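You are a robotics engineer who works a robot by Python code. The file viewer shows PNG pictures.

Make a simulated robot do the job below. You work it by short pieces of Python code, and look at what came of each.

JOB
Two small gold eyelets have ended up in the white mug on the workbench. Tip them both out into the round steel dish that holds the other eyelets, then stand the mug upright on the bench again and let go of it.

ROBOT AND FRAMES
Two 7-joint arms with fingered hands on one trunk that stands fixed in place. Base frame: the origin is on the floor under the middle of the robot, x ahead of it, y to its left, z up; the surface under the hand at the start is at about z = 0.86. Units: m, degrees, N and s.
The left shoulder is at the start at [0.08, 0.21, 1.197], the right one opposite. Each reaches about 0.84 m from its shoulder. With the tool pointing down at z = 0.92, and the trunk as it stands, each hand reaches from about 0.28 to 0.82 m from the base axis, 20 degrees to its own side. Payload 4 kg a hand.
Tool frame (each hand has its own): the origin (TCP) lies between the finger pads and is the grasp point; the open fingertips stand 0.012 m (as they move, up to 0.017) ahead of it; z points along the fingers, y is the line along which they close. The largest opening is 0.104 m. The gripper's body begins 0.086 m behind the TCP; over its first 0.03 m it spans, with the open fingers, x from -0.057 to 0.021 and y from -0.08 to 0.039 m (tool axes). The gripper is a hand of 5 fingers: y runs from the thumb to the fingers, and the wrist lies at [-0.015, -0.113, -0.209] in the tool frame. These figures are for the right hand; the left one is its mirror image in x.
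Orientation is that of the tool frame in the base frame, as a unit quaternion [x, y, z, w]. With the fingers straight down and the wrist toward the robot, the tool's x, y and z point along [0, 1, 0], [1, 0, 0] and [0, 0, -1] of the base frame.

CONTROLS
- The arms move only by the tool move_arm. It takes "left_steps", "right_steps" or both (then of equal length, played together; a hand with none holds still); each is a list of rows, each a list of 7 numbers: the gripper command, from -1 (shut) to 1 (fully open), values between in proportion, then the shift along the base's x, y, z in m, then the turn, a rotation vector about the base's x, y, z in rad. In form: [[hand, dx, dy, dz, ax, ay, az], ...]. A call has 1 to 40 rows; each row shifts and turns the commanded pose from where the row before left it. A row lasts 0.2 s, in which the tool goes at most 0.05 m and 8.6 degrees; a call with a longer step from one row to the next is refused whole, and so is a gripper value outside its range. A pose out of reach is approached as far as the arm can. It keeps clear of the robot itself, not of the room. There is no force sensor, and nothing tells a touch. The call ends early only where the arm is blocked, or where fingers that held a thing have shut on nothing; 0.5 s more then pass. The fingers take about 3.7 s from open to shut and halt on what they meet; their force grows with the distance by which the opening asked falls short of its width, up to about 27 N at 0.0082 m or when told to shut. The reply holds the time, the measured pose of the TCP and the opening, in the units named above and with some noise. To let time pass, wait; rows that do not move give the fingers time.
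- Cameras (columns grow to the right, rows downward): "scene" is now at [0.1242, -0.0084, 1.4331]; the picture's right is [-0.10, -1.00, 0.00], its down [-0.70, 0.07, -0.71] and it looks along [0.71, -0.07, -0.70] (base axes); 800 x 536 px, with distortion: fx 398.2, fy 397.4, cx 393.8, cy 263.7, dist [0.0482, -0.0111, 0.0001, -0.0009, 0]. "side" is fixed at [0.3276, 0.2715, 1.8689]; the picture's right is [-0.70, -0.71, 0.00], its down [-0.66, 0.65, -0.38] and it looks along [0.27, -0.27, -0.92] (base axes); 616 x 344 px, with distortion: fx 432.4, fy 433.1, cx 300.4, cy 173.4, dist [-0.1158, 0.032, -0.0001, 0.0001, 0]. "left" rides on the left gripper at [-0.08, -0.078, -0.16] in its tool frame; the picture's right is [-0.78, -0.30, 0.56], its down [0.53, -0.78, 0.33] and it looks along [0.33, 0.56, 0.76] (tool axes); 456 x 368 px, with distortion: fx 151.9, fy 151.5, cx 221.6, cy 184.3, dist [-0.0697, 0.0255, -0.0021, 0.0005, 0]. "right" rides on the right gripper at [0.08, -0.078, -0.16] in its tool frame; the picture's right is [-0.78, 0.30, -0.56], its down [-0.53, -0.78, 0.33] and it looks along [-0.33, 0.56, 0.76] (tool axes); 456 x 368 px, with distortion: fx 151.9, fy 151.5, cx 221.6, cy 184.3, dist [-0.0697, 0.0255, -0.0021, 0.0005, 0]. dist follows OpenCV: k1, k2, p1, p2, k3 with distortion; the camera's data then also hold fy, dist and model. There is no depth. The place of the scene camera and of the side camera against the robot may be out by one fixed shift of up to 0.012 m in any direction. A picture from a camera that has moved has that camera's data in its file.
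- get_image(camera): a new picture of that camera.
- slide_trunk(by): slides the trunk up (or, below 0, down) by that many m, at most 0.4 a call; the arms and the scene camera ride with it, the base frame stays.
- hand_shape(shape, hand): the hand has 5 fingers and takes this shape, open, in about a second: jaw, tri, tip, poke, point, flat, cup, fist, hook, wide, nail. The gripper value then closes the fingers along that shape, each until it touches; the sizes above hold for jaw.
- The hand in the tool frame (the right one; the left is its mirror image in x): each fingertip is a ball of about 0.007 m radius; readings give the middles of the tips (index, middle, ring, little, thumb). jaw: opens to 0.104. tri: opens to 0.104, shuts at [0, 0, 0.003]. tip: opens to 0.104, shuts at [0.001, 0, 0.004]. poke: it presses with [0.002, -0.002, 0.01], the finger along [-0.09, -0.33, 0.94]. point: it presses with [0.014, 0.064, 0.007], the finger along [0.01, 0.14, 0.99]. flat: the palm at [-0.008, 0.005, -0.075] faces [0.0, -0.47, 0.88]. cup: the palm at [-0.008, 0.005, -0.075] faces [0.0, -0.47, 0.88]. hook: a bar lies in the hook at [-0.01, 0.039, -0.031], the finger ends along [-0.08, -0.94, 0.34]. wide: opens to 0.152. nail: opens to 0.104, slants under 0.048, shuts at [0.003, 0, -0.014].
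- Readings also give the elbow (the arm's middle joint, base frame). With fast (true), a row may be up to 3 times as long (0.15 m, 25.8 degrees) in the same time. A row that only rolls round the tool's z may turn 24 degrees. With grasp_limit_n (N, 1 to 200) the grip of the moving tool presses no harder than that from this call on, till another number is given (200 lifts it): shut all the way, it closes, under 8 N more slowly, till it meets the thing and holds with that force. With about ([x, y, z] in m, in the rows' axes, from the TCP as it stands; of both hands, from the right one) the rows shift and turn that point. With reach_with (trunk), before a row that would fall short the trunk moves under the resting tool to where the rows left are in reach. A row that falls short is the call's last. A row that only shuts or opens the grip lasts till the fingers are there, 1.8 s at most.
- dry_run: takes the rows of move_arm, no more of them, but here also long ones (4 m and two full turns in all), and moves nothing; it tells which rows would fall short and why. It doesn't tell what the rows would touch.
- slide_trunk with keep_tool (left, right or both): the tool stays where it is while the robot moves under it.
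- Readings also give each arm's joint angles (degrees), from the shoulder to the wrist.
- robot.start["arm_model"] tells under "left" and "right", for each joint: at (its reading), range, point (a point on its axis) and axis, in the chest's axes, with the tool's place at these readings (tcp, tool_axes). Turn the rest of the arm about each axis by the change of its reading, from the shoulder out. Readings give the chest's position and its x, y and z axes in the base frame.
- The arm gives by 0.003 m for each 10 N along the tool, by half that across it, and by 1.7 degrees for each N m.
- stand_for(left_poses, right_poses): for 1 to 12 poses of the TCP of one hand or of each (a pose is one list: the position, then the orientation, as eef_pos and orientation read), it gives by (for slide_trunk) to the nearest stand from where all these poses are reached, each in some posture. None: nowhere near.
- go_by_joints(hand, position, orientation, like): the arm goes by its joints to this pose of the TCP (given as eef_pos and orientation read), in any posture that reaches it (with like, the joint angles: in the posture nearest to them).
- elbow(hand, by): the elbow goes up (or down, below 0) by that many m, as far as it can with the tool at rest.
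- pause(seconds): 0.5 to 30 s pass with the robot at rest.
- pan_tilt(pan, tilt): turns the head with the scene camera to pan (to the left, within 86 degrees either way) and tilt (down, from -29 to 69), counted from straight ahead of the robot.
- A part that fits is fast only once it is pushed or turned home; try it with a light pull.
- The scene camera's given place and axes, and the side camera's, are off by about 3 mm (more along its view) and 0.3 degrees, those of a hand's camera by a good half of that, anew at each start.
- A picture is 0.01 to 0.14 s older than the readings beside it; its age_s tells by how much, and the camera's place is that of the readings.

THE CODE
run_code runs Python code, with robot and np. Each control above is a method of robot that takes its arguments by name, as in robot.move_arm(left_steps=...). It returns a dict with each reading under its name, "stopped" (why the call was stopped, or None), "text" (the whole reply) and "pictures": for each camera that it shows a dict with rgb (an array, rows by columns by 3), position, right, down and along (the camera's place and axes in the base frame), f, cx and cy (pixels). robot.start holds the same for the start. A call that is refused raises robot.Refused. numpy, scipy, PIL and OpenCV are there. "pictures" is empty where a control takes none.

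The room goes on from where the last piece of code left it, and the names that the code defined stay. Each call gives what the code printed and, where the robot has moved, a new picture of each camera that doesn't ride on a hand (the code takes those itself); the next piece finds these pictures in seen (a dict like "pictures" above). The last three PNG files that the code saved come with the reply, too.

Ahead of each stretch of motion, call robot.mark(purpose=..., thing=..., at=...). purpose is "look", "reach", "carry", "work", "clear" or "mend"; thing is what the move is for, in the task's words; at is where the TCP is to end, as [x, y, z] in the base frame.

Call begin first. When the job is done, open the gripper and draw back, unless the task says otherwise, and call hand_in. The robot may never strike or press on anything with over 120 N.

Request:
begin()

```text
The code runs in /workdir/runs/start0.
clock: 0.0
left_eef_pos: [0.4952, 0.2543, 1.1687]
left_orientation: [0.707, 0.707, -0.001, -0.001]
left_grip_width: 0.1038
left_shape: jaw
left_fingertips: [[-0.0062, 0.0581, 0.0027], [0.0111, 0.0581, 0.0037], [0.0275, 0.0601, 0.0002], [0.0426, 0.0561, -0.0197], [0.0, -0.059, 0.002]]
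left_joint angles: [43.1, 81.5, -36.3, 99.9, 57.4, -115.5, 30.7]
left_elbow: [0.2854, 0.4221, 1.1379]
right_eef_pos: [0.5324, -0.1517, 1.1811]
right_orientation: [0.707, 0.707, 0.0, -0.001]
right_grip_width: 0.1041
right_shape: jaw
right_fingertips: [[0.0059, 0.058, 0.0028], [-0.0108, 0.0593, 0.0046], [-0.0281, 0.0592, 0.0003], [-0.0438, 0.0572, -0.019], [-0.0003, -0.0588, 0.0021]]
right_joint angles: [25.1, 86.3, -40.5, 91.7, 49.7, -115.5, 39.9]
right_elbow: [0.347, -0.3471, 1.1614]
trunk travel left (down, up): [-0.572, 0.268]
chest position: [0.0031, 0.0003, 1.1969]
chest axes: [[1.0, 0.0, -0.003], [0.0, 1.0, -0.0003], [0.003, 0.0003, 1.0]]
head pan, tilt: [-5.6, 44.3]
at 0 s; pictures: scene, side
```

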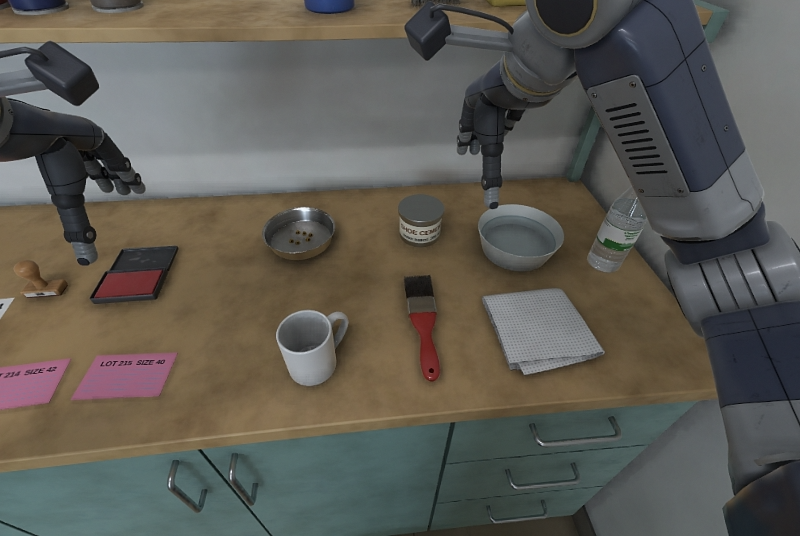

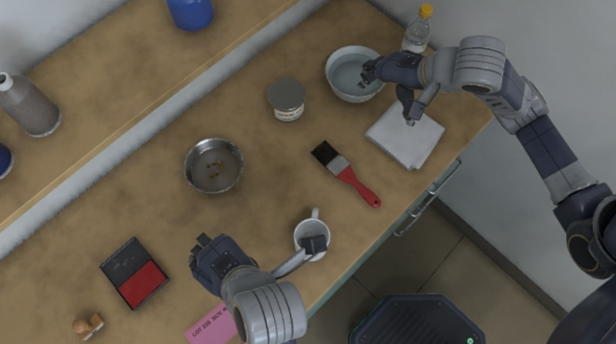

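```python
import cv2, json
from PIL import Image
from scipy.spatial.transform import Rotation as Rot
print(robot.start.keys())
print(robot.start['arm_model'])
P={c:robot.get_image(camera=c) for c in ['scene','side','left','right']}
print(P['scene'].keys())
P={c:P[c]['pictures'][c] for c in P}
for c in P: print(c,{k:v for k,v in P[c].items() if k!='rgb'})
def crop(p,box,s,name):
    im=Image.fromarray(np.asarray(p['rgb']).astype(np.uint8)).crop(box)
    im=im.resize((int(im.width*s),int(im.height*s)),Image.BICUBIC); im.save(name); return im
crop(P['scene'],(240,190,380,400),5,'a.png')
crop(P['side'],(170,120,350,280),6,'b.png')
Image.fromarray(np.hstack([P['left']['rgb'],P['right']['rgb']]).astype(np.uint8)).resize((1824,736),Image.BICUBIC).save('c.png')
```

```text
dict_keys(['stopped', 'text', 'clock', 'left_eef_pos', 'left_orientation', 'left_grip_width', 'left_shape', 'left_fingertips', 'left_joint angles', 'left_elbow', 'right_eef_pos', 'right_orientation', 'right_grip_width', 'right_shape', 'right_fingertips', 'right_joint angles', 'right_elbow', 'trunk travel left (down, up)', 'chest position', 'chest axes', 'head pan, tilt', 'pictures', 'arm_model'])
{'left': {'at': [43.11, 81.48, -36.26, 99.93, 57.36, -115.46, 30.73], 'range': [[-107.0, 107.0], [-66.0, 124.0], [-147.0, 147.0], [2.0, 147.0], [-164.0, 164.0], [-115.0, 115.0], [-172.0, 172.0]], 'point': [[0.0762, 0.2096, 0.0704], [0.0764, 0.2096, 0.0004], [0.1415, 0.2704, -0.0127], [0.2834, 0.4194, -0.0593], [0.3018, 0.3629, 0.0187], [0.3746, 0.2688, 0.1844], [0.417, 0.2688, 0.1287]], 'axis': [[-0.003, -0.0003, 1.0], [0.6834, -0.73, 0.0018], [-0.7224, -0.6759, 0.1458], [0.4888, -0.6484, -0.5837], [-0.3572, 0.4617, -0.812], [-0.4066, -0.8595, -0.3099], [-0.6057, -0.0004, 0.7957]], 'slides': [False, False, False, False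, False, False, False], 'tcp': [0.4891, 0.2538, -0.0243], 'tool_axes': [[-0.0001, 1.0, 0.0004], [1.0, 0.0001, 0.0048], [0.0048, 0.0004, -1.0]]}, 'right': {'at': [25.09, 86.32, -40.45, 91.71, 49.69, -115.51, 39.93], 'range': [[-107.0, 107.0], [-66.0, 124.0], [-147.0, 147.0], [2.0, 147.0], [-164.0, 164.0], [-115.0, 115.0], [-172.0, 172.0]], 'point': [[0.0762, -0.2104, 0.0703], [0.0764, -0.2104, 0.0003], [0.1578, -0.2485, -0.0053], [0.3413, -0.3487, -0.0335], [0.3509, -0.285, 0.0405], [0.41, -0.1669, 0.1959], [0.4524, -0.1668, 0.1402]], 'axis': [[0.003, 0.0003, -1.0], [-0.424, -0.9057, -0.0016], [0.904, -0.4231, -0.0617], [-0.2868, -0.7071, 0.6464], [0.2899, 0.579, 0.762], [0.5107, -0.767, 0.3885], [0.6057, 0.0002, -0.7957]], 'slides': [False, False, False, False, False, False, False], 'tcp': [0.5245, -0.1518, -0.0127], 'tool_axes': [[0.0001, 1.0, 0.0004], [1.0, -0.0001, 0.0049], [0.0049, 0.0004, -1.0]]}}
dict_keys(['stopped', 'text', 'taken', 'pictures'])
scene {'position': array([ 0.1242, -0.0084,  1.4331]), 'right': array([-9.840e-02, -9.951e-01,  6.000e-04]), 'down': array([-0.6976,  0.0685, -0.7132]), 'along': array([ 0.7097, -0.0707, -0.7009]), 'f': 398.2, 'cx': 393.8, 'cy': 263.7, 'fy': 397.4, 'dist': array([ 0.0482, -0.0111,  0.0001, -0.0009,  0.    ]), 'model': 'radial', 'age_s': 0.024}
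side {'position': array([0.3276, 0.2715, 1.8689]), 'right': array([-0.7006, -0.7136,  0.    ]), 'down': array([-0.6586,  0.6466, -0.3849]), 'along': array([ 0.2747, -0.2697, -0.923 ]), 'f': 432.4, 'cx': 300.4, 'cy': 173.4, 'fy': 433.1, 'dist': array([-1.158e-01,  3.200e-02, -1.000e-04,  1.000e-04,  0.000e+00]), 'model': 'radial', 'age_s': 0.098}
left {'position': array([0.4194, 0.1743, 1.3297]), 'right': array([-0.2962, -0.7757, -0.5572]), 'down': array([-0.7772,  0.5348, -0.3314]), 'along': array([ 0.5551,  0.335 , -0.7613]), 'f': 151.9, 'cx': 221.6, 'cy': 184.3, 'fy': 151.5, 'dist': array([-0.0697,  0.0255, -0.0021,  0.0005,  0.    ]), 'model': 'radial', 'age_s': 0.042}
right {'position': array([ 0.456 , -0.0707,  1.342 ]), 'right': array([ 0.2968, -0.7759,  0.5567]), 'down': array([-0.7765, -0.5354, -0.3322]), 'along': array([ 0.5558, -0.3336, -0.7614]), 'f': 151.9, 'cx': 221.6, 'cy': 184.3, 'fy': 151.5, 'dist': array([-0.0697,  0.0255, -0.0021,  0.0005,  0.    ]), 'model': 'radial', 'age_s': 0.034}
at 0 s; pictures: a.png, b.png, c.png
```

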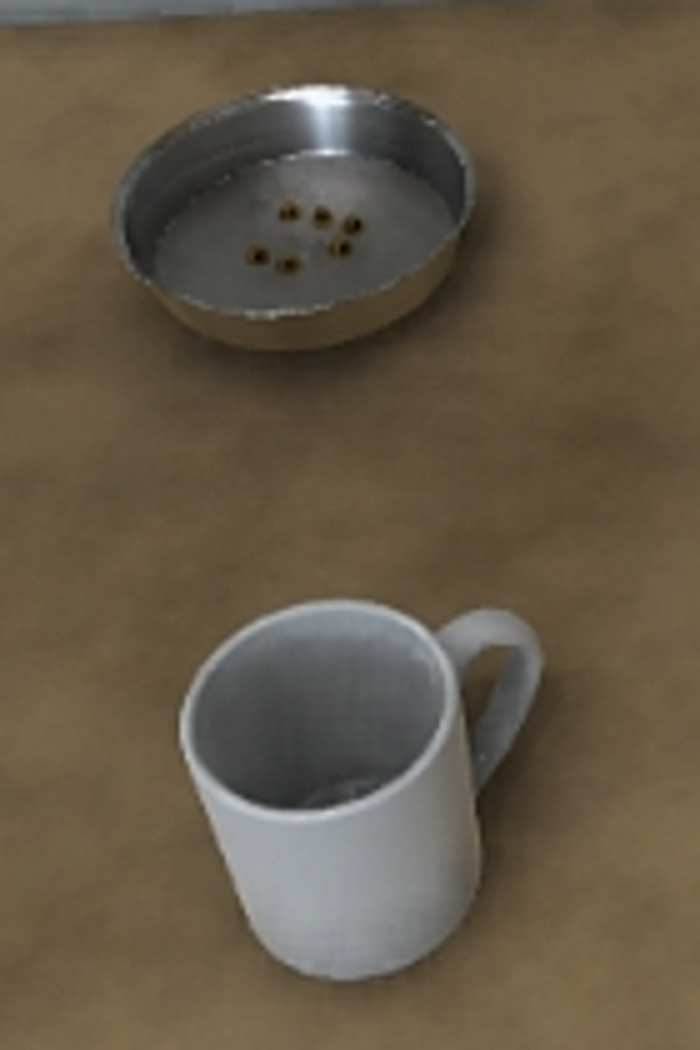

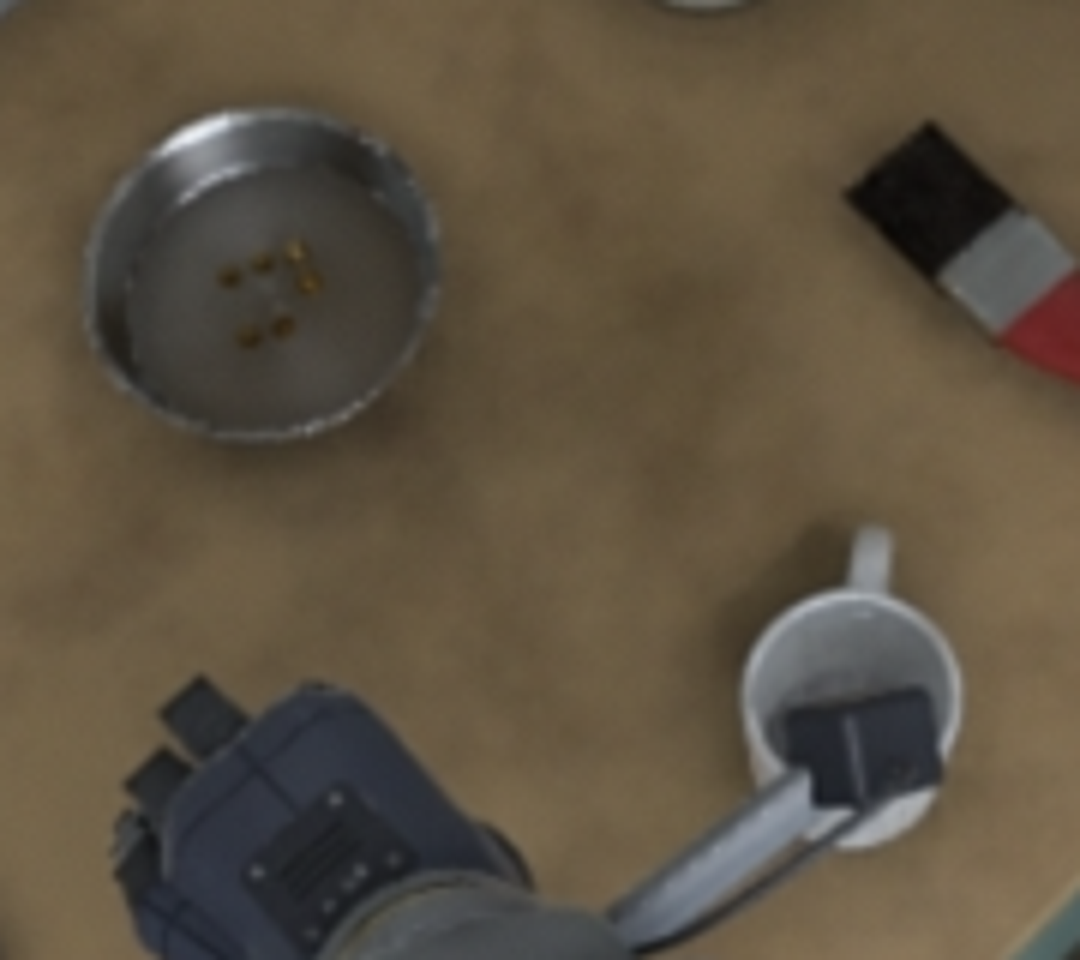

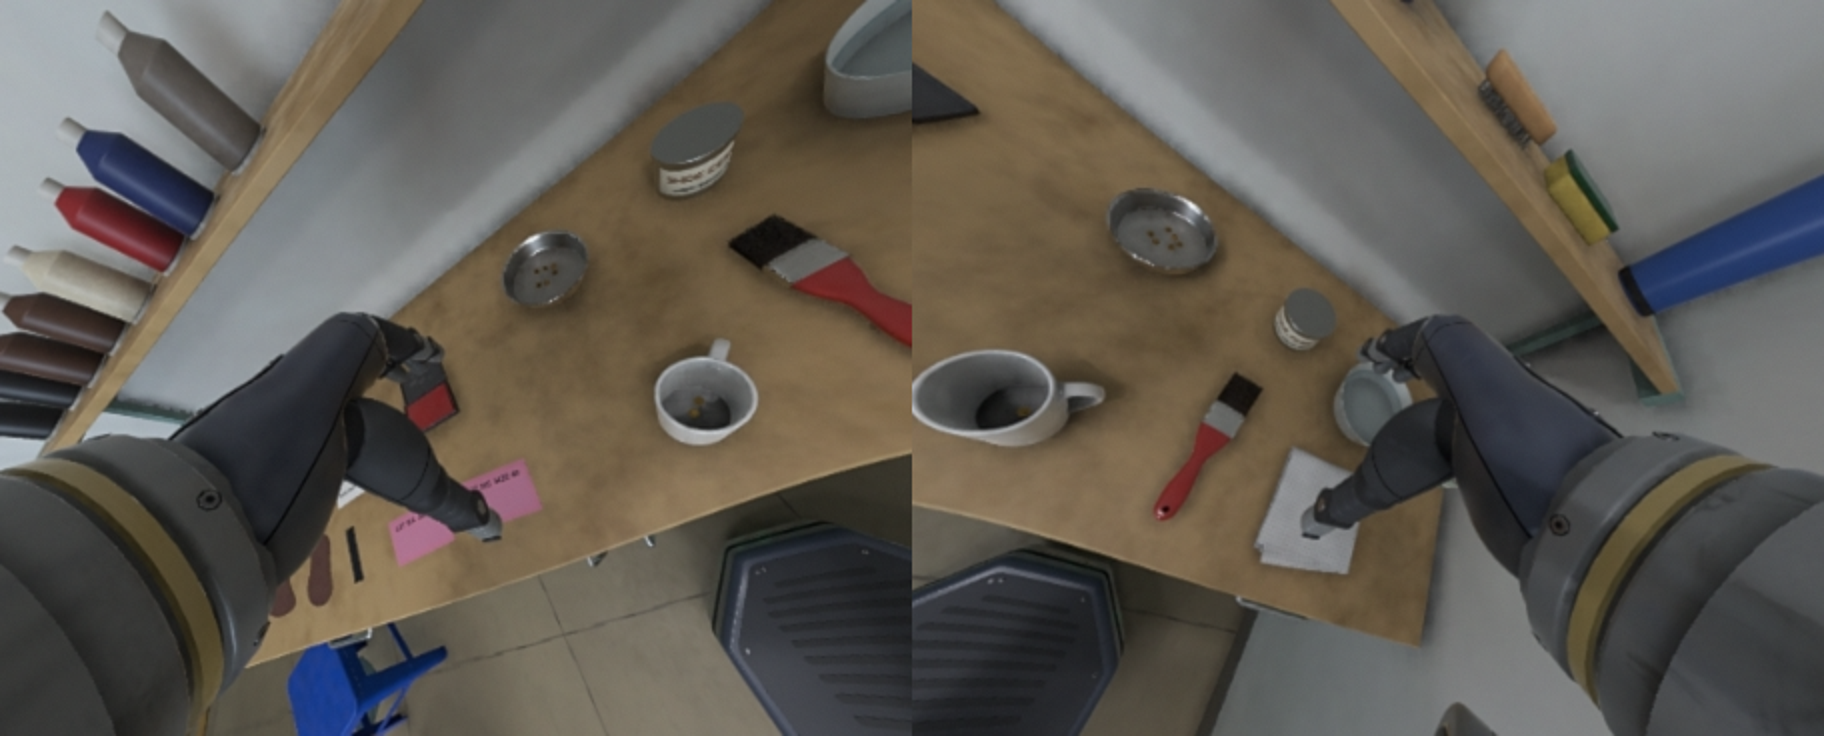

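```python
def K(p): return np.array([[p['f'],0,p['cx']],[0,p.get('fy',p['f']),p['cy']],[0,0,1.]])
def RC(p): return np.array([p['right'],p['down'],p['along']],float)
def proj(p,X):
    X=np.atleast_2d(np.array(X,float)); Xc=(X-p['position'])@RC(p).T
    uv,_=cv2.projectPoints(Xc,np.zeros(3),np.zeros(3),K(p),np.array(p['dist'],float)); return uv.reshape(-1,2)
def ray(p,uv):
    uv=np.array(uv,float).reshape(-1,1,2)
    n=cv2.undistortPointsIter(uv,K(p),np.array(p['dist'],float),None,None,(3,100,1e-9)).reshape(-1,2)
    d=np.c_[n,np.ones(len(n))]@RC(p); return d/np.linalg.norm(d,axis=1)[:,None]
def onz(p,uv,z):
    d=ray(p,uv); t=(z-p['position'][2])/d[:,2]; return p['position']+d*t[:,None]
def tri(obs):
    A=np.zeros((3,3));b=np.zeros(3)
    for p,uv in obs:
        d=ray(p,uv)[0];M=np.eye(3)-np.outer(d,d);A+=M;b+=M@p['position']
    X=np.linalg.solve(A,b); return X,[np.round(proj(p,X)[0]-uv,1) for p,uv in obs]
def avg(c,n=6):
    L=[robot.get_image(camera=c)['pictures'][c] for i in range(n)]
    p=dict(L[-1]); p['rgb']=np.mean([np.asarray(l['rgb'],float) for l in L],0); 
    for k in ['position','right','down','along']: p[k]=np.mean([l[k] for l in L],0)
    return p
P={c:avg(c) for c in P}
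crop(P['left'],(315,160,395,235),12,'a.png')
crop(P['right'],(0,160,110,235),10,'b.png')
crop(P['scene'],(265,300,360,395),10,'c.png')
```

```text
at 0 s; pictures: a.png, b.png, c.png
```

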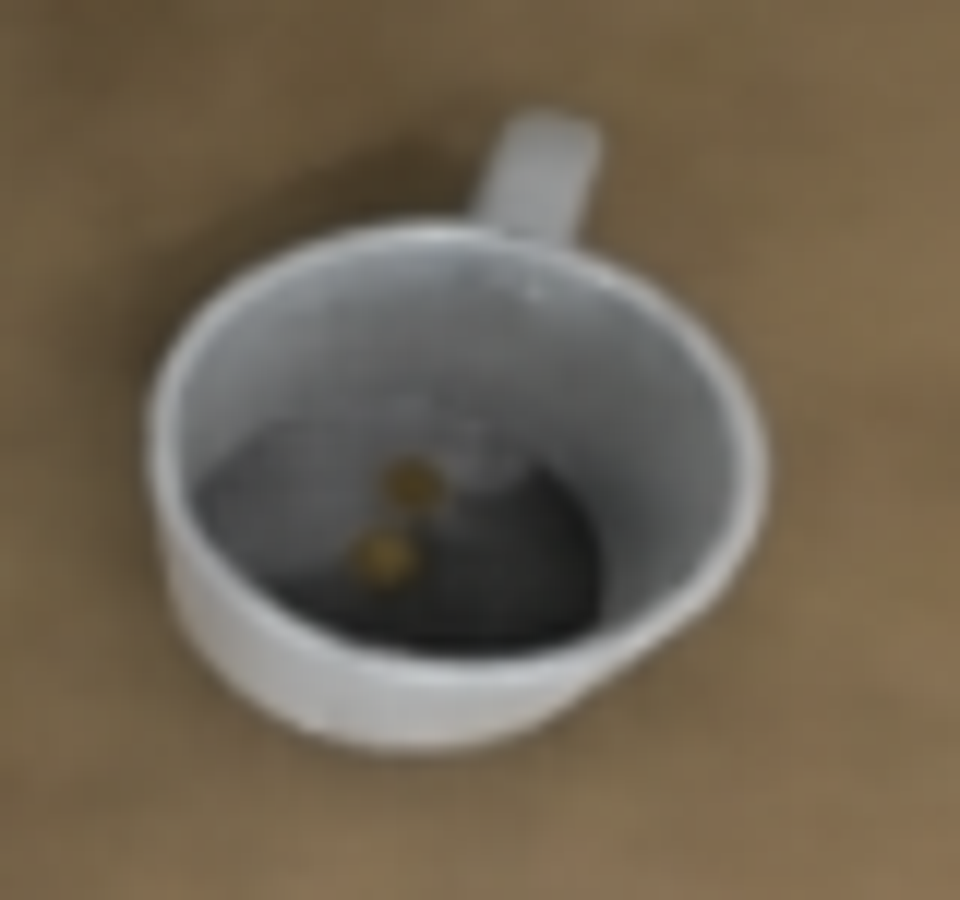

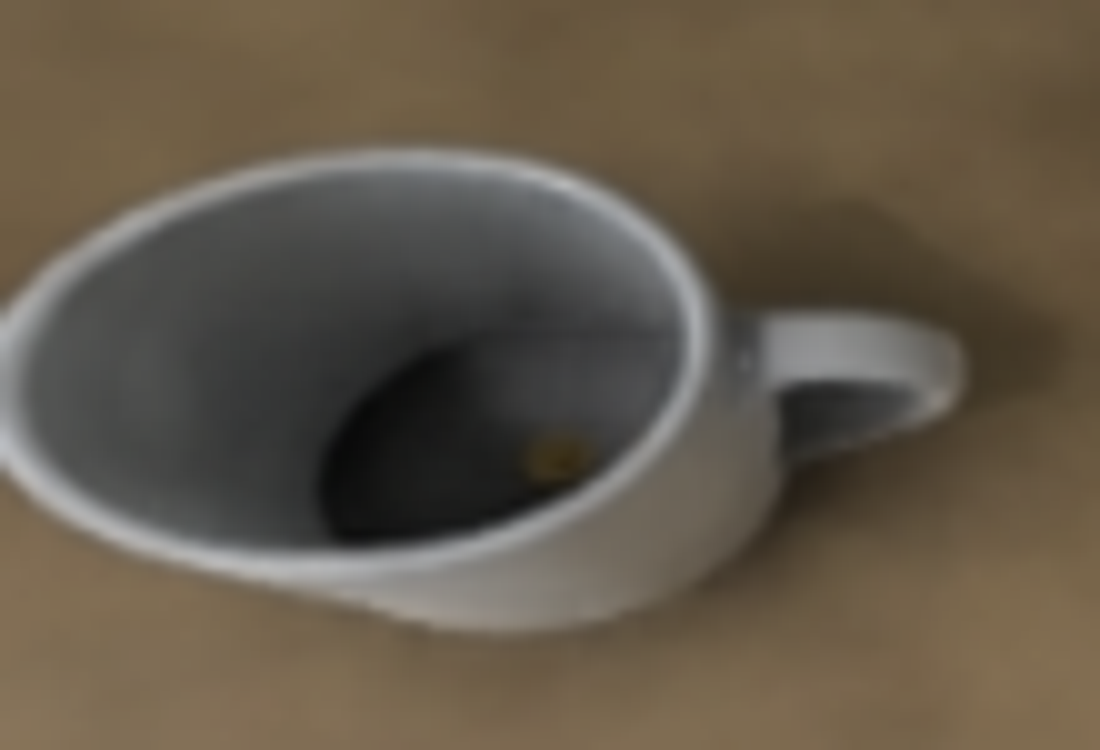

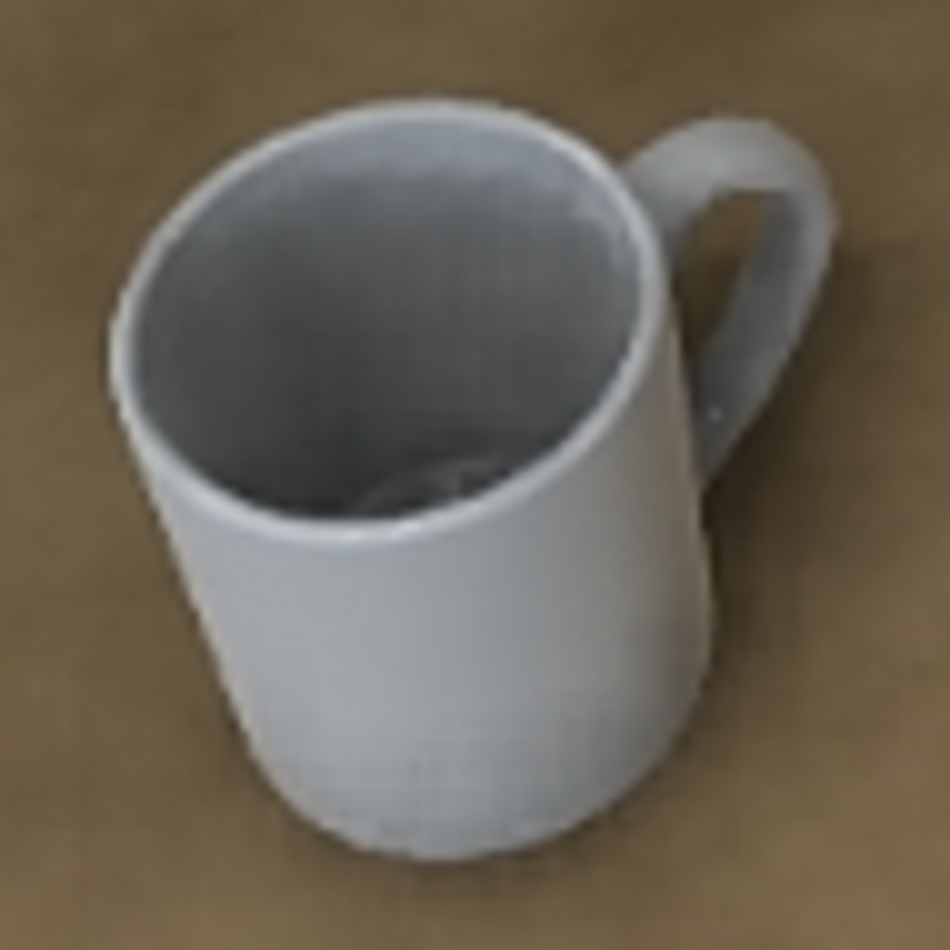

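```python
from scipy.optimize import least_squares
def un(pts,box,s): return np.array(pts,float)/s+np.array(box[:2])-0.5
rim={'left':un([(148,440),(190,320),(300,245),(430,218),(600,258),(720,350),(770,470),(720,590),(600,665),(470,690),(330,660),(200,560)],(315,160),12),
'right':un([(400,148),(250,165),(100,230),(20,305),(20,480),(150,558),(300,582),(450,565),(600,500),(700,400),(718,320),(660,222),(540,163)],(0,160),10),
'scene':un([(110,360),(150,245),(270,138),(430,98),(570,130),(650,215),(668,290),(620,410),(500,505),(340,548),(200,515),(135,450)],(265,300),10),
'side':un([(742,695),(770,625),(850,588),(930,620),(962,695),(945,755)],(170,120),6)}
drim={'scene':un([(112,222),(150,155),(230,103),(320,85),(420,105),(477,180),(440,255),(360,303),(270,320),(170,298)],(240,190),5),
'side':un([(85,290),(115,190),(190,125),(270,108),(380,145),(440,255),(405,360),(330,425),(250,442),(150,415)],(170,120),6),
'left':un([(503,275),(515,250),(550,231),(580,237),(589,257),(575,286),(540,306),(512,299)],(0,0),2),
'right':un([(1106-912,218),(1120-912,194),(1150-912,188),(1190-912,200),(1218-912,238),(1205-912,264),(1175-912,272),(1130-912,256)],(0,0),2)}
def fitc(obs,x0,PP=None):
    PP=PP or P
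    def res(x): return np.concatenate([np.linalg.norm(onz(PP[c],obs[c],x[2])[:,:2]-x[:2],axis=1)-x[3] for c in obs])
    r=least_squares(res,x0); return r.x.round(4),np.std(r.fun).round(4)
for nm,o,x0 in [('mug',rim,[.47,.1,.95,.04]),('dish',drim,[.75,.1,.89,.07])]:
    for cs in [list(o),['left','right'],['scene','side'],['scene','left','right']]:
        print(nm,cs,fitc({c:o[c] for c in cs},x0))
    x,_=fitc(o,x0)
    for c in o:
        X=onz(P[c],o[c],x[2]); r=least_squares(lambda y:np.linalg.norm(X[:,:2]-y[:2],axis=1)-y[2],[x[0],x[1],x[3]]);print(c,r.x.round(4))
# eyelets in the dish
es=un([(289,212),(321,216),(352,224),(340,247),(288,264),(258,256)],(240,190),5)
ed=un([(231,276),(264,265),(296,251),(309,283),(284,326),(249,336)],(170,120),6)
for a,b in zip(es,ed): print(tri([(P['scene'],a),(P['side'],b)]))
print('brush hole',tri([(P['scene'],(431,375)),(P['side'],(376.5,203.5)),(P['right'],((1163-912)/2-.5,513/2-.5))]))
print(onz(P['scene'],un([(280,800),(350,845),(440,862),(550,840),(650,770),(705,680)],(265,300),10),.86))
```

```text
mug ['left', 'right', 'scene', 'side'] (array([0.4853, 0.0868, 0.9528, 0.04  ]), np.float64(0.0023))
mug ['left', 'right'] (array([0.487 , 0.0857, 0.9551, 0.0401]), np.float64(0.001))
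mug ['scene', 'side'] (array([0.4797, 0.0877, 0.9583, 0.0393]), np.float64(0.0007))
mug ['scene', 'left', 'right'] (array([0.4867, 0.087 , 0.9515, 0.0403]), np.float64(0.0016))
left [0.4862 0.0849 0.0404]
right [0.4883 0.0867 0.0401]
scene [0.4841 0.0884 0.0398]
side [0.4796 0.0882 0.0398]
dish ['scene', 'side', 'left', 'right'] (array([0.7864, 0.1236, 0.9035, 0.0749]), np.float64(0.0038))
dish ['left', 'right'] (array([0.7914, 0.1219, 0.9041, 0.0756]), np.float64(0.0016))
dish ['scene', 'side'] (array([0.7821, 0.1247, 0.9042, 0.0742]), np.float64(0.0016))
dish ['scene', 'left', 'right'] (array([0.7962, 0.1239, 0.8958, 0.0766]), np.float64(0.0028))
scene [0.7836 0.1233 0.0746]
side [0.7819 0.1262 0.074 ]
left [0.7914 0.1218 0.0748]
right [0.7925 0.1221 0.0766]
(array([0.79946565, 0.13264701, 0.88138946]), [array([-0.2,  0.2]), array([ 0.1, -0.3])])
(array([0.79329453, 0.11911027, 0.88274421]), [array([-0.5,  0.3]), array([ 0.2, -0.5])])
(array([0.78911147, 0.10562048, 0.88117391]), [array([-0.2,  0.2]), array([ 0.1, -0.3])])
(array([0.77478716, 0.11051163, 0.88048167]), [array([-0.5,  0.4]), array([ 0.2, -0.5])])
(array([0.76722823, 0.13106103, 0.87980862]), [array([-0.2,  0.2]), array([ 0.1, -0.3])])
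(array([0.77452778, 0.1441941 , 0.87890266]), [array([-0.3,  0.2]), array([ 0.1, -0.3])])
brush hole (array([ 0.44370673, -0.10083188,  0.86181529]), [array([0.7, 0.9]), array([-1.3, -1.5]), array([-1.3,  1.2])])
[[0.46070337 0.11810029 0.86      ]
 [0.45175383 0.10661944 0.86      ]
 [0.44737928 0.09253823 0.86      ]
 [0.44934896 0.07571051 0.86      ]
 [0.45988177 0.06043571 0.86      ]
 [0.47511718 0.05192743 0.86      ]]
at 0 s; pictures: none, as the robot has not moved
```

```python
a=crop(P['left'],(245,108,301,160),14,'a.png')
b=crop(P['right'],(92,86,158,146),14,'b.png')
c=crop(P['scene'],(255,200,345,270),11,'c.png')
```

```text
at 0 s; pictures: a.png, b.png, c.png
```

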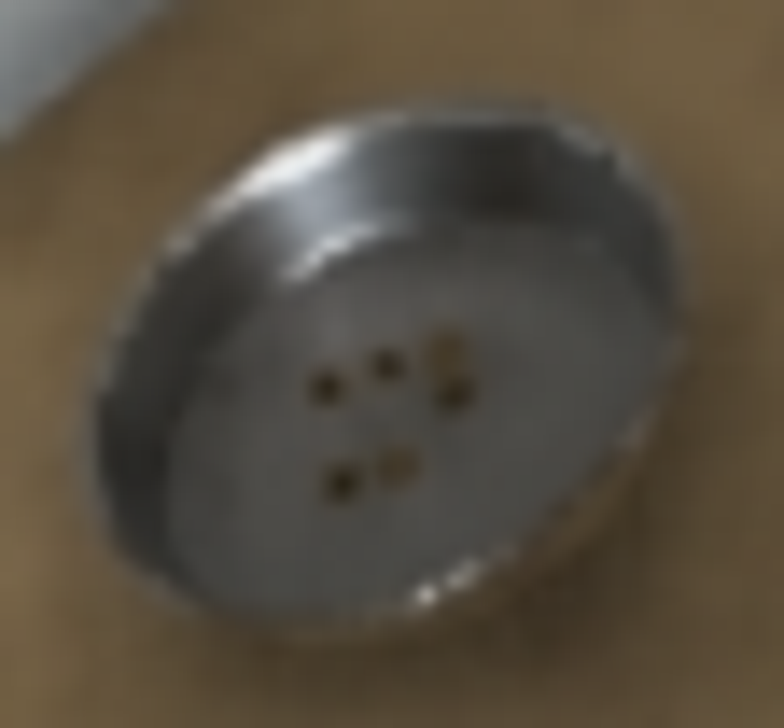

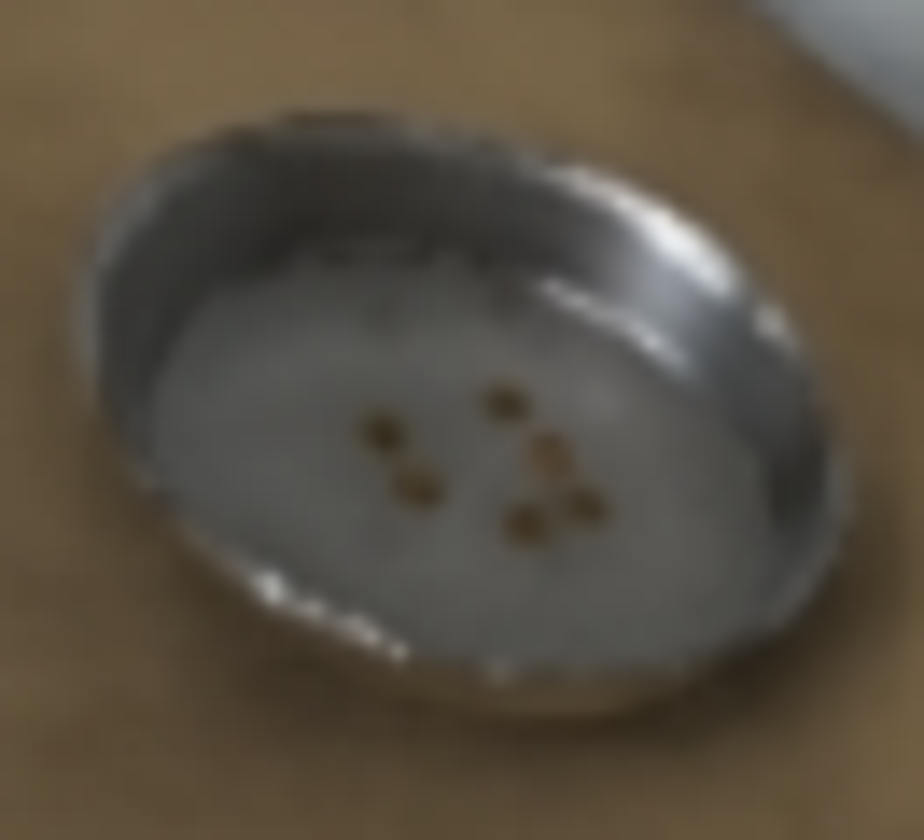

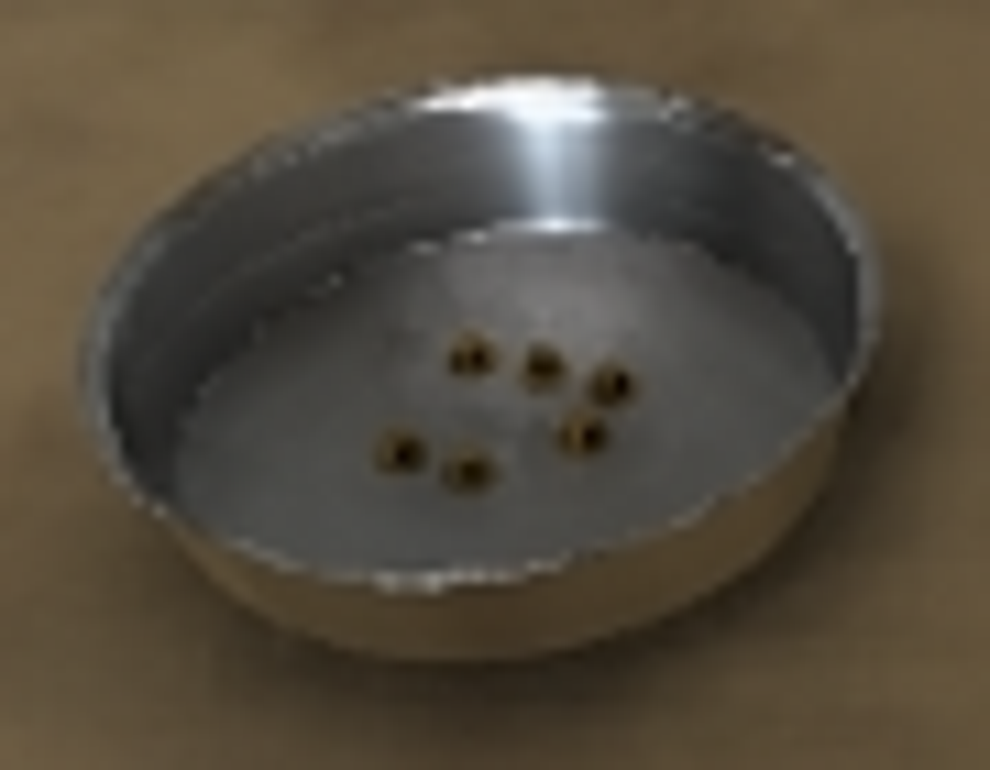

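```python
el=un([(325,387),(386,366),(445,352),(453,393),(397,467),(342,483)],(245,108),14)
er=un([(506,404),(551,456),(585,507),(527,526),(418,488),(383,434)],(92,86),14)
es=un([(472,357),(543,367),(613,385),(583,436),(469,472),(402,454)],(255,200),11)
drim['left']=un([(78,450),(115,315),(210,200),(330,122),(480,92),(610,135),(690,280),(650,420),(530,540),(420,605),(290,632),(150,590)],(245,108),14)
drim['right']=un([(72,300),(130,180),(300,108),(450,122),(600,170),(780,312),(852,490),(800,615),(650,682),(490,680),(270,595),(140,480)],(92,86),14)
drim['scene']=un([(80,380),(140,245),(300,130),(520,72),(700,98),(830,180),(882,295),(830,420),(690,525),(430,590),(240,555),(130,490)],(255,200),11)
cams=['scene','side','left','right']
pts=[{'scene':es[i],'side':ed[i],'left':el[i],'right':er[i]} for i in range(6)]
pts.append({'scene':np.array((431,375.)),'side':np.array((376.5,203.5)),'right':np.array(((1163-912)/2-.5,513/2-.5))})
mb={'scene':un([(280,800),(350,845),(440,862),(550,840),(650,770),(705,680)],(265,300),10),
'left':un([(185,625),(270,715),(420,757),(530,730)],(315,160),12),
'right':un([(430,625),(530,632),(650,600),(750,535),(782,470)],(0,160),10)}
def adj(x):
    Q={}
    for i,c in enumerate(cams):
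        q=dict(P[c]); r=Rot.from_rotvec(x[6*i+3:6*i+6])
        q['position']=P[c]['position']+x[6*i:6*i+3]+(x[24:27] if i<2 else 0)
        for k in ['right','down','along']: q[k]=r.apply(P[c][k])
        Q[c]=q
    return Q
def res(x):
    Q=adj(x);r=[]
    for i in range(4):
        s=1 if i<2 else .6
        r+=list(x[6*i:6*i+3]/(.0025*s))+list(x[6*i+3:6*i+6]/(np.radians(.25)*s))
    r+=list(x[24:27]/.006)
    for o,y in [(rim,x[27:31]),(drim,x[31:35]),(mb,np.r_[x[27:29],x[35:37]])]:
        for c in o: r+=list((np.linalg.norm(onz(Q[c],o[c],y[2])[:,:2]-y[:2],axis=1)-y[3])/.001)
    for j,p in enumerate(pts):
        for c in p: r+=list((proj(Q[c],x[37+3*j:40+3*j])[0]-p[c])/(.4 if j<6 else 1))
    return np.array(r)
x0=np.r_[np.zeros(27),.487,.086,.955,.04,.79,.122,.9,.075,.86,.038,np.concatenate([tri([(P[c],p[c]) for c in p])[0] for p in pts])]
r=least_squares(res,x0);x=r.x;Q=adj(x)
sd=np.sqrt(np.diag(np.linalg.inv(r.jac.T@r.jac)))
np.set_printoptions(precision=4,suppress=True,linewidth=150)
print(x[:24].reshape(4,6),x[24:27]);print('mug',x[27:31],sd[27:31],'base',x[35:37],sd[35:37]);print('dish',x[31:35],sd[31:35]);print(x[37:].reshape(-1,3)); print(np.std(r.fun))
XA=x.copy()
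# shelf front edge
for z in [1.15,1.2,1.25,1.3]:
    print(z,onz(Q['scene'],[(100,41),(300,40),(400,39)],z)[:,:2].ravel(),onz(Q['side'],[(0,228),(150,114),(296,2)],z)[:,:2].ravel())
print('back',onz(Q['scene'],[(100,203),(300,192),(500,182)],.86))
print('front',onz(Q['scene'],[(100,455),(300,430),(600,400)],.86))
print('handle',tri([(Q['scene'],un([(790,150)],(265,300),10)[0]),(Q['left'],un([(555,125)],(315,160),12)[0]),(Q['right'],un([(920,355)],(0,160),10)[0])]))
print('tin',tri([(Q['scene'],(421,207)),(Q['side'],(286,95))]))
print('ink',onz(Q['scene'],[(91,302),(157,299),(178,247),(122,249)],.865))
print('brush',onz(Q['scene'],[(404,277),(432,276),(431,381)],.865))
```

```text
[[-0.0001 -0.0004  0.0002  0.0019  0.0008 -0.    ]
 [ 0.0007 -0.0001  0.0006  0.0004 -0.0019 -0.0006]
 [ 0.0011 -0.0008 -0.0017 -0.0002  0.0013  0.0008]
 [-0.0013  0.001   0.0014 -0.0004  0.002   0.0003]] [ 0.0033 -0.0026  0.0046]
mug [0.4855 0.086  0.959  0.0397] [0.0013 0.0013 0.003  0.0003] base [0.869  0.0379] [0.0041 0.0006]
dish [0.7889 0.1227 0.9068 0.0747] [0.003  0.0015 0.0036 0.0006]
[[ 0.8071  0.1307  0.8824]
 [ 0.8016  0.1167  0.8826]
 [ 0.7966  0.1033  0.8813]
 [ 0.7822  0.1085  0.8813]
 [ 0.7743  0.1292  0.881 ]
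 [ 0.7812  0.1423  0.8806]
 [ 0.4446 -0.1008  0.8721]]
0.6020931471145251
1.15 [ 1.189   0.5412  1.1775  0.1033  1.1653 -0.1287] [ 0.8555  0.5228  0.8451  0.1792  0.8494 -0.2247]
1.2 [ 1.0046  0.4452  0.9951  0.0834  0.985  -0.1083] [ 0.8193  0.5052  0.8097  0.1853  0.8136 -0.1906]
1.25 [ 0.8202  0.3492  0.8127  0.0635  0.8047 -0.0879] [ 0.7831  0.4877  0.7742  0.1915  0.7778 -0.1565]
1.3 [ 0.6358  0.2533  0.6303  0.0436  0.6245 -0.0676] [ 0.747   0.4701  0.7388  0.1977  0.7421 -0.1225]
back [[ 0.9869  0.6075  0.86  ]
 [ 0.9917  0.1411  0.86  ]
 [ 0.9854 -0.3729  0.86  ]]
front [[ 0.3809  0.366   0.86  ]
 [ 0.3843  0.0995  0.86  ]
 [ 0.3867 -0.3506  0.86  ]]
handle (array([0.5279, 0.0308, 0.9359]), [array([-0.6,  0.1]), array([ 0.3, -0. ]), array([ 0.4, -0. ])])
tin (array([ 0.7923, -0.1318,  0.9389]), [array([-0.8,  0.5]), array([ 0.4, -0.7])])
ink [[0.662  0.4924 0.865 ]
 [0.6571 0.3779 0.865 ]
 [0.802  0.3805 0.865 ]
 [0.8066 0.4921 0.865 ]]
brush [[ 0.6668 -0.0845  0.865 ]
 [ 0.664  -0.1401  0.865 ]
 [ 0.4384 -0.1004  0.865 ]]
at 0 s; pictures: none, as the robot has not moved
```

```python
from scipy.spatial.transform import Slerp
MUG=np.array([.486,.086]);ZR=.957;ZT=.865;DISH=np.array([.789,.1225]);ZD=.906
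def Rg(a,phi):
    a,phi=np.radians([a,phi]); z=np.array([np.cos(a)*np.cos(phi),np.sin(a)*np.cos(phi),-np.sin(phi)]);y=np.array([-np.sin(a),np.cos(a),0]);return Rot.from_matrix(np.c_[np.cross(y,z),y,z])
def hd(a): return np.array([np.cos(np.radians(a)),np.sin(np.radians(a)),0])
def rows(poses,p0,R0,g):
    out=[]
    for p,R in poses:
        out.append([g]+list(map(float,p-p0))+list(map(float,(R*R0.inv()).as_rotvec())));p0,R0=p,R
    return out
def chk(rw):
    a=np.array(rw);print(len(a),'rows; max step',np.linalg.norm(a[:,1:4],axis=1).max().round(4),np.degrees(np.linalg.norm(a[:,4:],axis=1).max()).round(2))
A=-95;PHI=18
RG=Rg(A,PHI);PG=np.r_[MUG,ZT+.061]+.006*hd(A)
p0=np.array(robot.start['left_eef_pos']);R0=Rot.from_quat(robot.start['left_orientation'])
PRE=PG-.085*RG.apply([0,0,1])
def ss(t): return t*t*(3-2*t)
def bez(c,t):
    c=[np.array(k,float) for k in c]
    while len(c)>1: c=[(1-t)*a+t*b for a,b in zip(c,c[1:])]
    return c[0]
sl=Slerp([0,1],Rot.concatenate([R0,RG]))
N=14
reach=[(bez([p0,PRE-.09*RG.apply([0,0,1])+[0,0,.02],PRE],ss(t)),sl(ss(t))) for t in np.arange(1,N+1)/N]
rw=rows(reach,p0,R0,1);chk(rw)
def pourpose(lip,theta,yaw,D,PGx=None,RGx=None):
    PGx=PG if PGx is None else PGx;RGx=RG if RGx is None else RGx
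    d=hd(D);e=np.cross([0,0,1],d);L0=np.r_[MUG,ZR]+.04*d
    R=Rot.from_rotvec([0,0,np.radians(yaw)])*Rot.from_rotvec(e*np.radians(theta))
    return lip+R.apply(PGx-L0),R*RGx
D=A-32
for yaw in [0,15,30,45]:
    lip=np.r_[DISH,.905]-.03*hd(D+yaw)
    ps=reach+[(PG,RG),(PG+[0,0,.06],RG)]+[pourpose(lip+[0,0,dz],th,yaw,D) for th,dz in [(45,.07),(70,.04),(90,.01),(110,0),(125,0),(140,0)]]
    o=robot.dry_run(left_steps=rows(ps,p0,R0,1));print(yaw,o['text'])
    for p,R in ps[-4:]: print('  tcp',p,'wrist',p+R.apply([.015,-.113,-.209]),'cam',p+R.apply([-.08,-.078,-.16]))
print(o.keys())
crop(P['scene'],(0,30,170,280),4,'a.png');crop(P['scene'],(390,0,620,230),4,'b.png');crop(P['side'],(340,20,560,150),5,'c.png')
```

```text
14 rows; max step 0.0269 7.68
0 left hand would fall short: row 17, 18 (row 17: joint 4 at its end (1 is at the shoulder); short by 0.053 m and 7.0 degrees; another posture of the arm reaches the last pose; with reach_with the robot looks for a place from which the rows are in reach)
left fingertips at the last pose, as now bent (base frame): [[0.832, 0.089, 0.966], [0.835, 0.096, 0.982], [0.834, 0.101, 0.998], [0.818, 0.103, 1.016], [0.782, 0.189, 0.932]]
  tcp [0.8282 0.1693 0.9499] wrist [0.6354 0.2517 1.0625] cam [0.6459 0.1495 1.0167]
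  tcp [0.8199 0.1583 0.9484] wrist [0.6057 0.2123 1.037 ] cam [0.6284 0.1263 0.9682]
  tcp [0.8128 0.1488 0.9514] wrist [0.5865 0.1869 1.0148] cam [0.6211 0.1166 0.9341]
  tcp [0.8055 0.1391 0.9512] wrist [0.5715 0.1669 0.985 ] cam [0.6194 0.1143 0.8979]
15 every row is in reach
left fingertips at the last pose, as now bent (base frame): [[0.839, 0.102, 0.966], [0.841, 0.109, 0.982], [0.838, 0.113, 0.998], [0.822, 0.111, 1.016], [0.765, 0.185, 0.932]]
  tcp [0.8148 0.1779 0.9499] wrist [0.6072 0.2075 1.0625] cam [0.6438 0.1116 1.0167]
  tcp [0.8096 0.1651 0.9484] wrist [0.5887 0.1618 1.037 ] cam [0.6329 0.0846 0.9682]
  tcp [0.8052 0.1541 0.9514] wrist [0.5768 0.1323 1.0148] cam [0.6284 0.0733 0.9341]
  tcp [0.8006 0.1428 0.9512] wrist [0.5674 0.1091 0.985 ] cam [0.6273 0.0707 0.8979]
30 every row is in reach
left fingertips at the last pose, as now bent (base frame): [[0.843, 0.115, 0.966], [0.842, 0.123, 0.982], [0.839, 0.127, 0.998], [0.823, 0.12, 1.016], [0.749, 0.177, 0.932]]
  tcp [0.7996 0.1827 0.9499] wrist [0.5914 0.1575 1.0625] cam [0.6516 0.0744 1.0167]
  tcp [0.7979 0.169  0.9484] wrist [0.5853 0.1086 1.037 ] cam [0.6481 0.0455 0.9682]
  tcp [0.7965 0.1572 0.9514] wrist [0.5815 0.077  1.0148] cam [0.6466 0.0335 0.9341]
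  tcp [0.795  0.1451 0.9512] wrist [0.5784 0.0522 0.985 ] cam [0.6462 0.0306 0.8979]
45 every row is in reach
left fingertips at the last pose, as now bent (base frame): [[0.843, 0.13, 0.966], [0.84, 0.137, 0.982], [0.836, 0.139, 0.998], [0.823, 0.129, 1.016], [0.737, 0.165, 0.932]]
  tcp [0.7837 0.1833 0.9499] wrist [0.589  0.1052 1.0625] cam [0.6687 0.0404 1.0167]
  tcp [0.7856 0.1697 0.9484] wrist [0.5959 0.0564 1.037 ] cam [0.6728 0.0117 0.9682]
  tcp [0.7872 0.158  0.9514] wrist [0.6003 0.0248 1.0148] cam [ 0.6745 -0.0004  0.9341]
  tcp [0.7889 0.1459 0.9512] wrist [0.6038 0.0001 0.985 ] cam [ 0.6749 -0.0032  0.8979]
dict_keys(['stopped', 'text', 'every row is in reach', 'left fingertips at the last pose, as now bent (base frame)', 'pictures'])
at 0 s; pictures: scene, side, a.png, b.png, c.png
```

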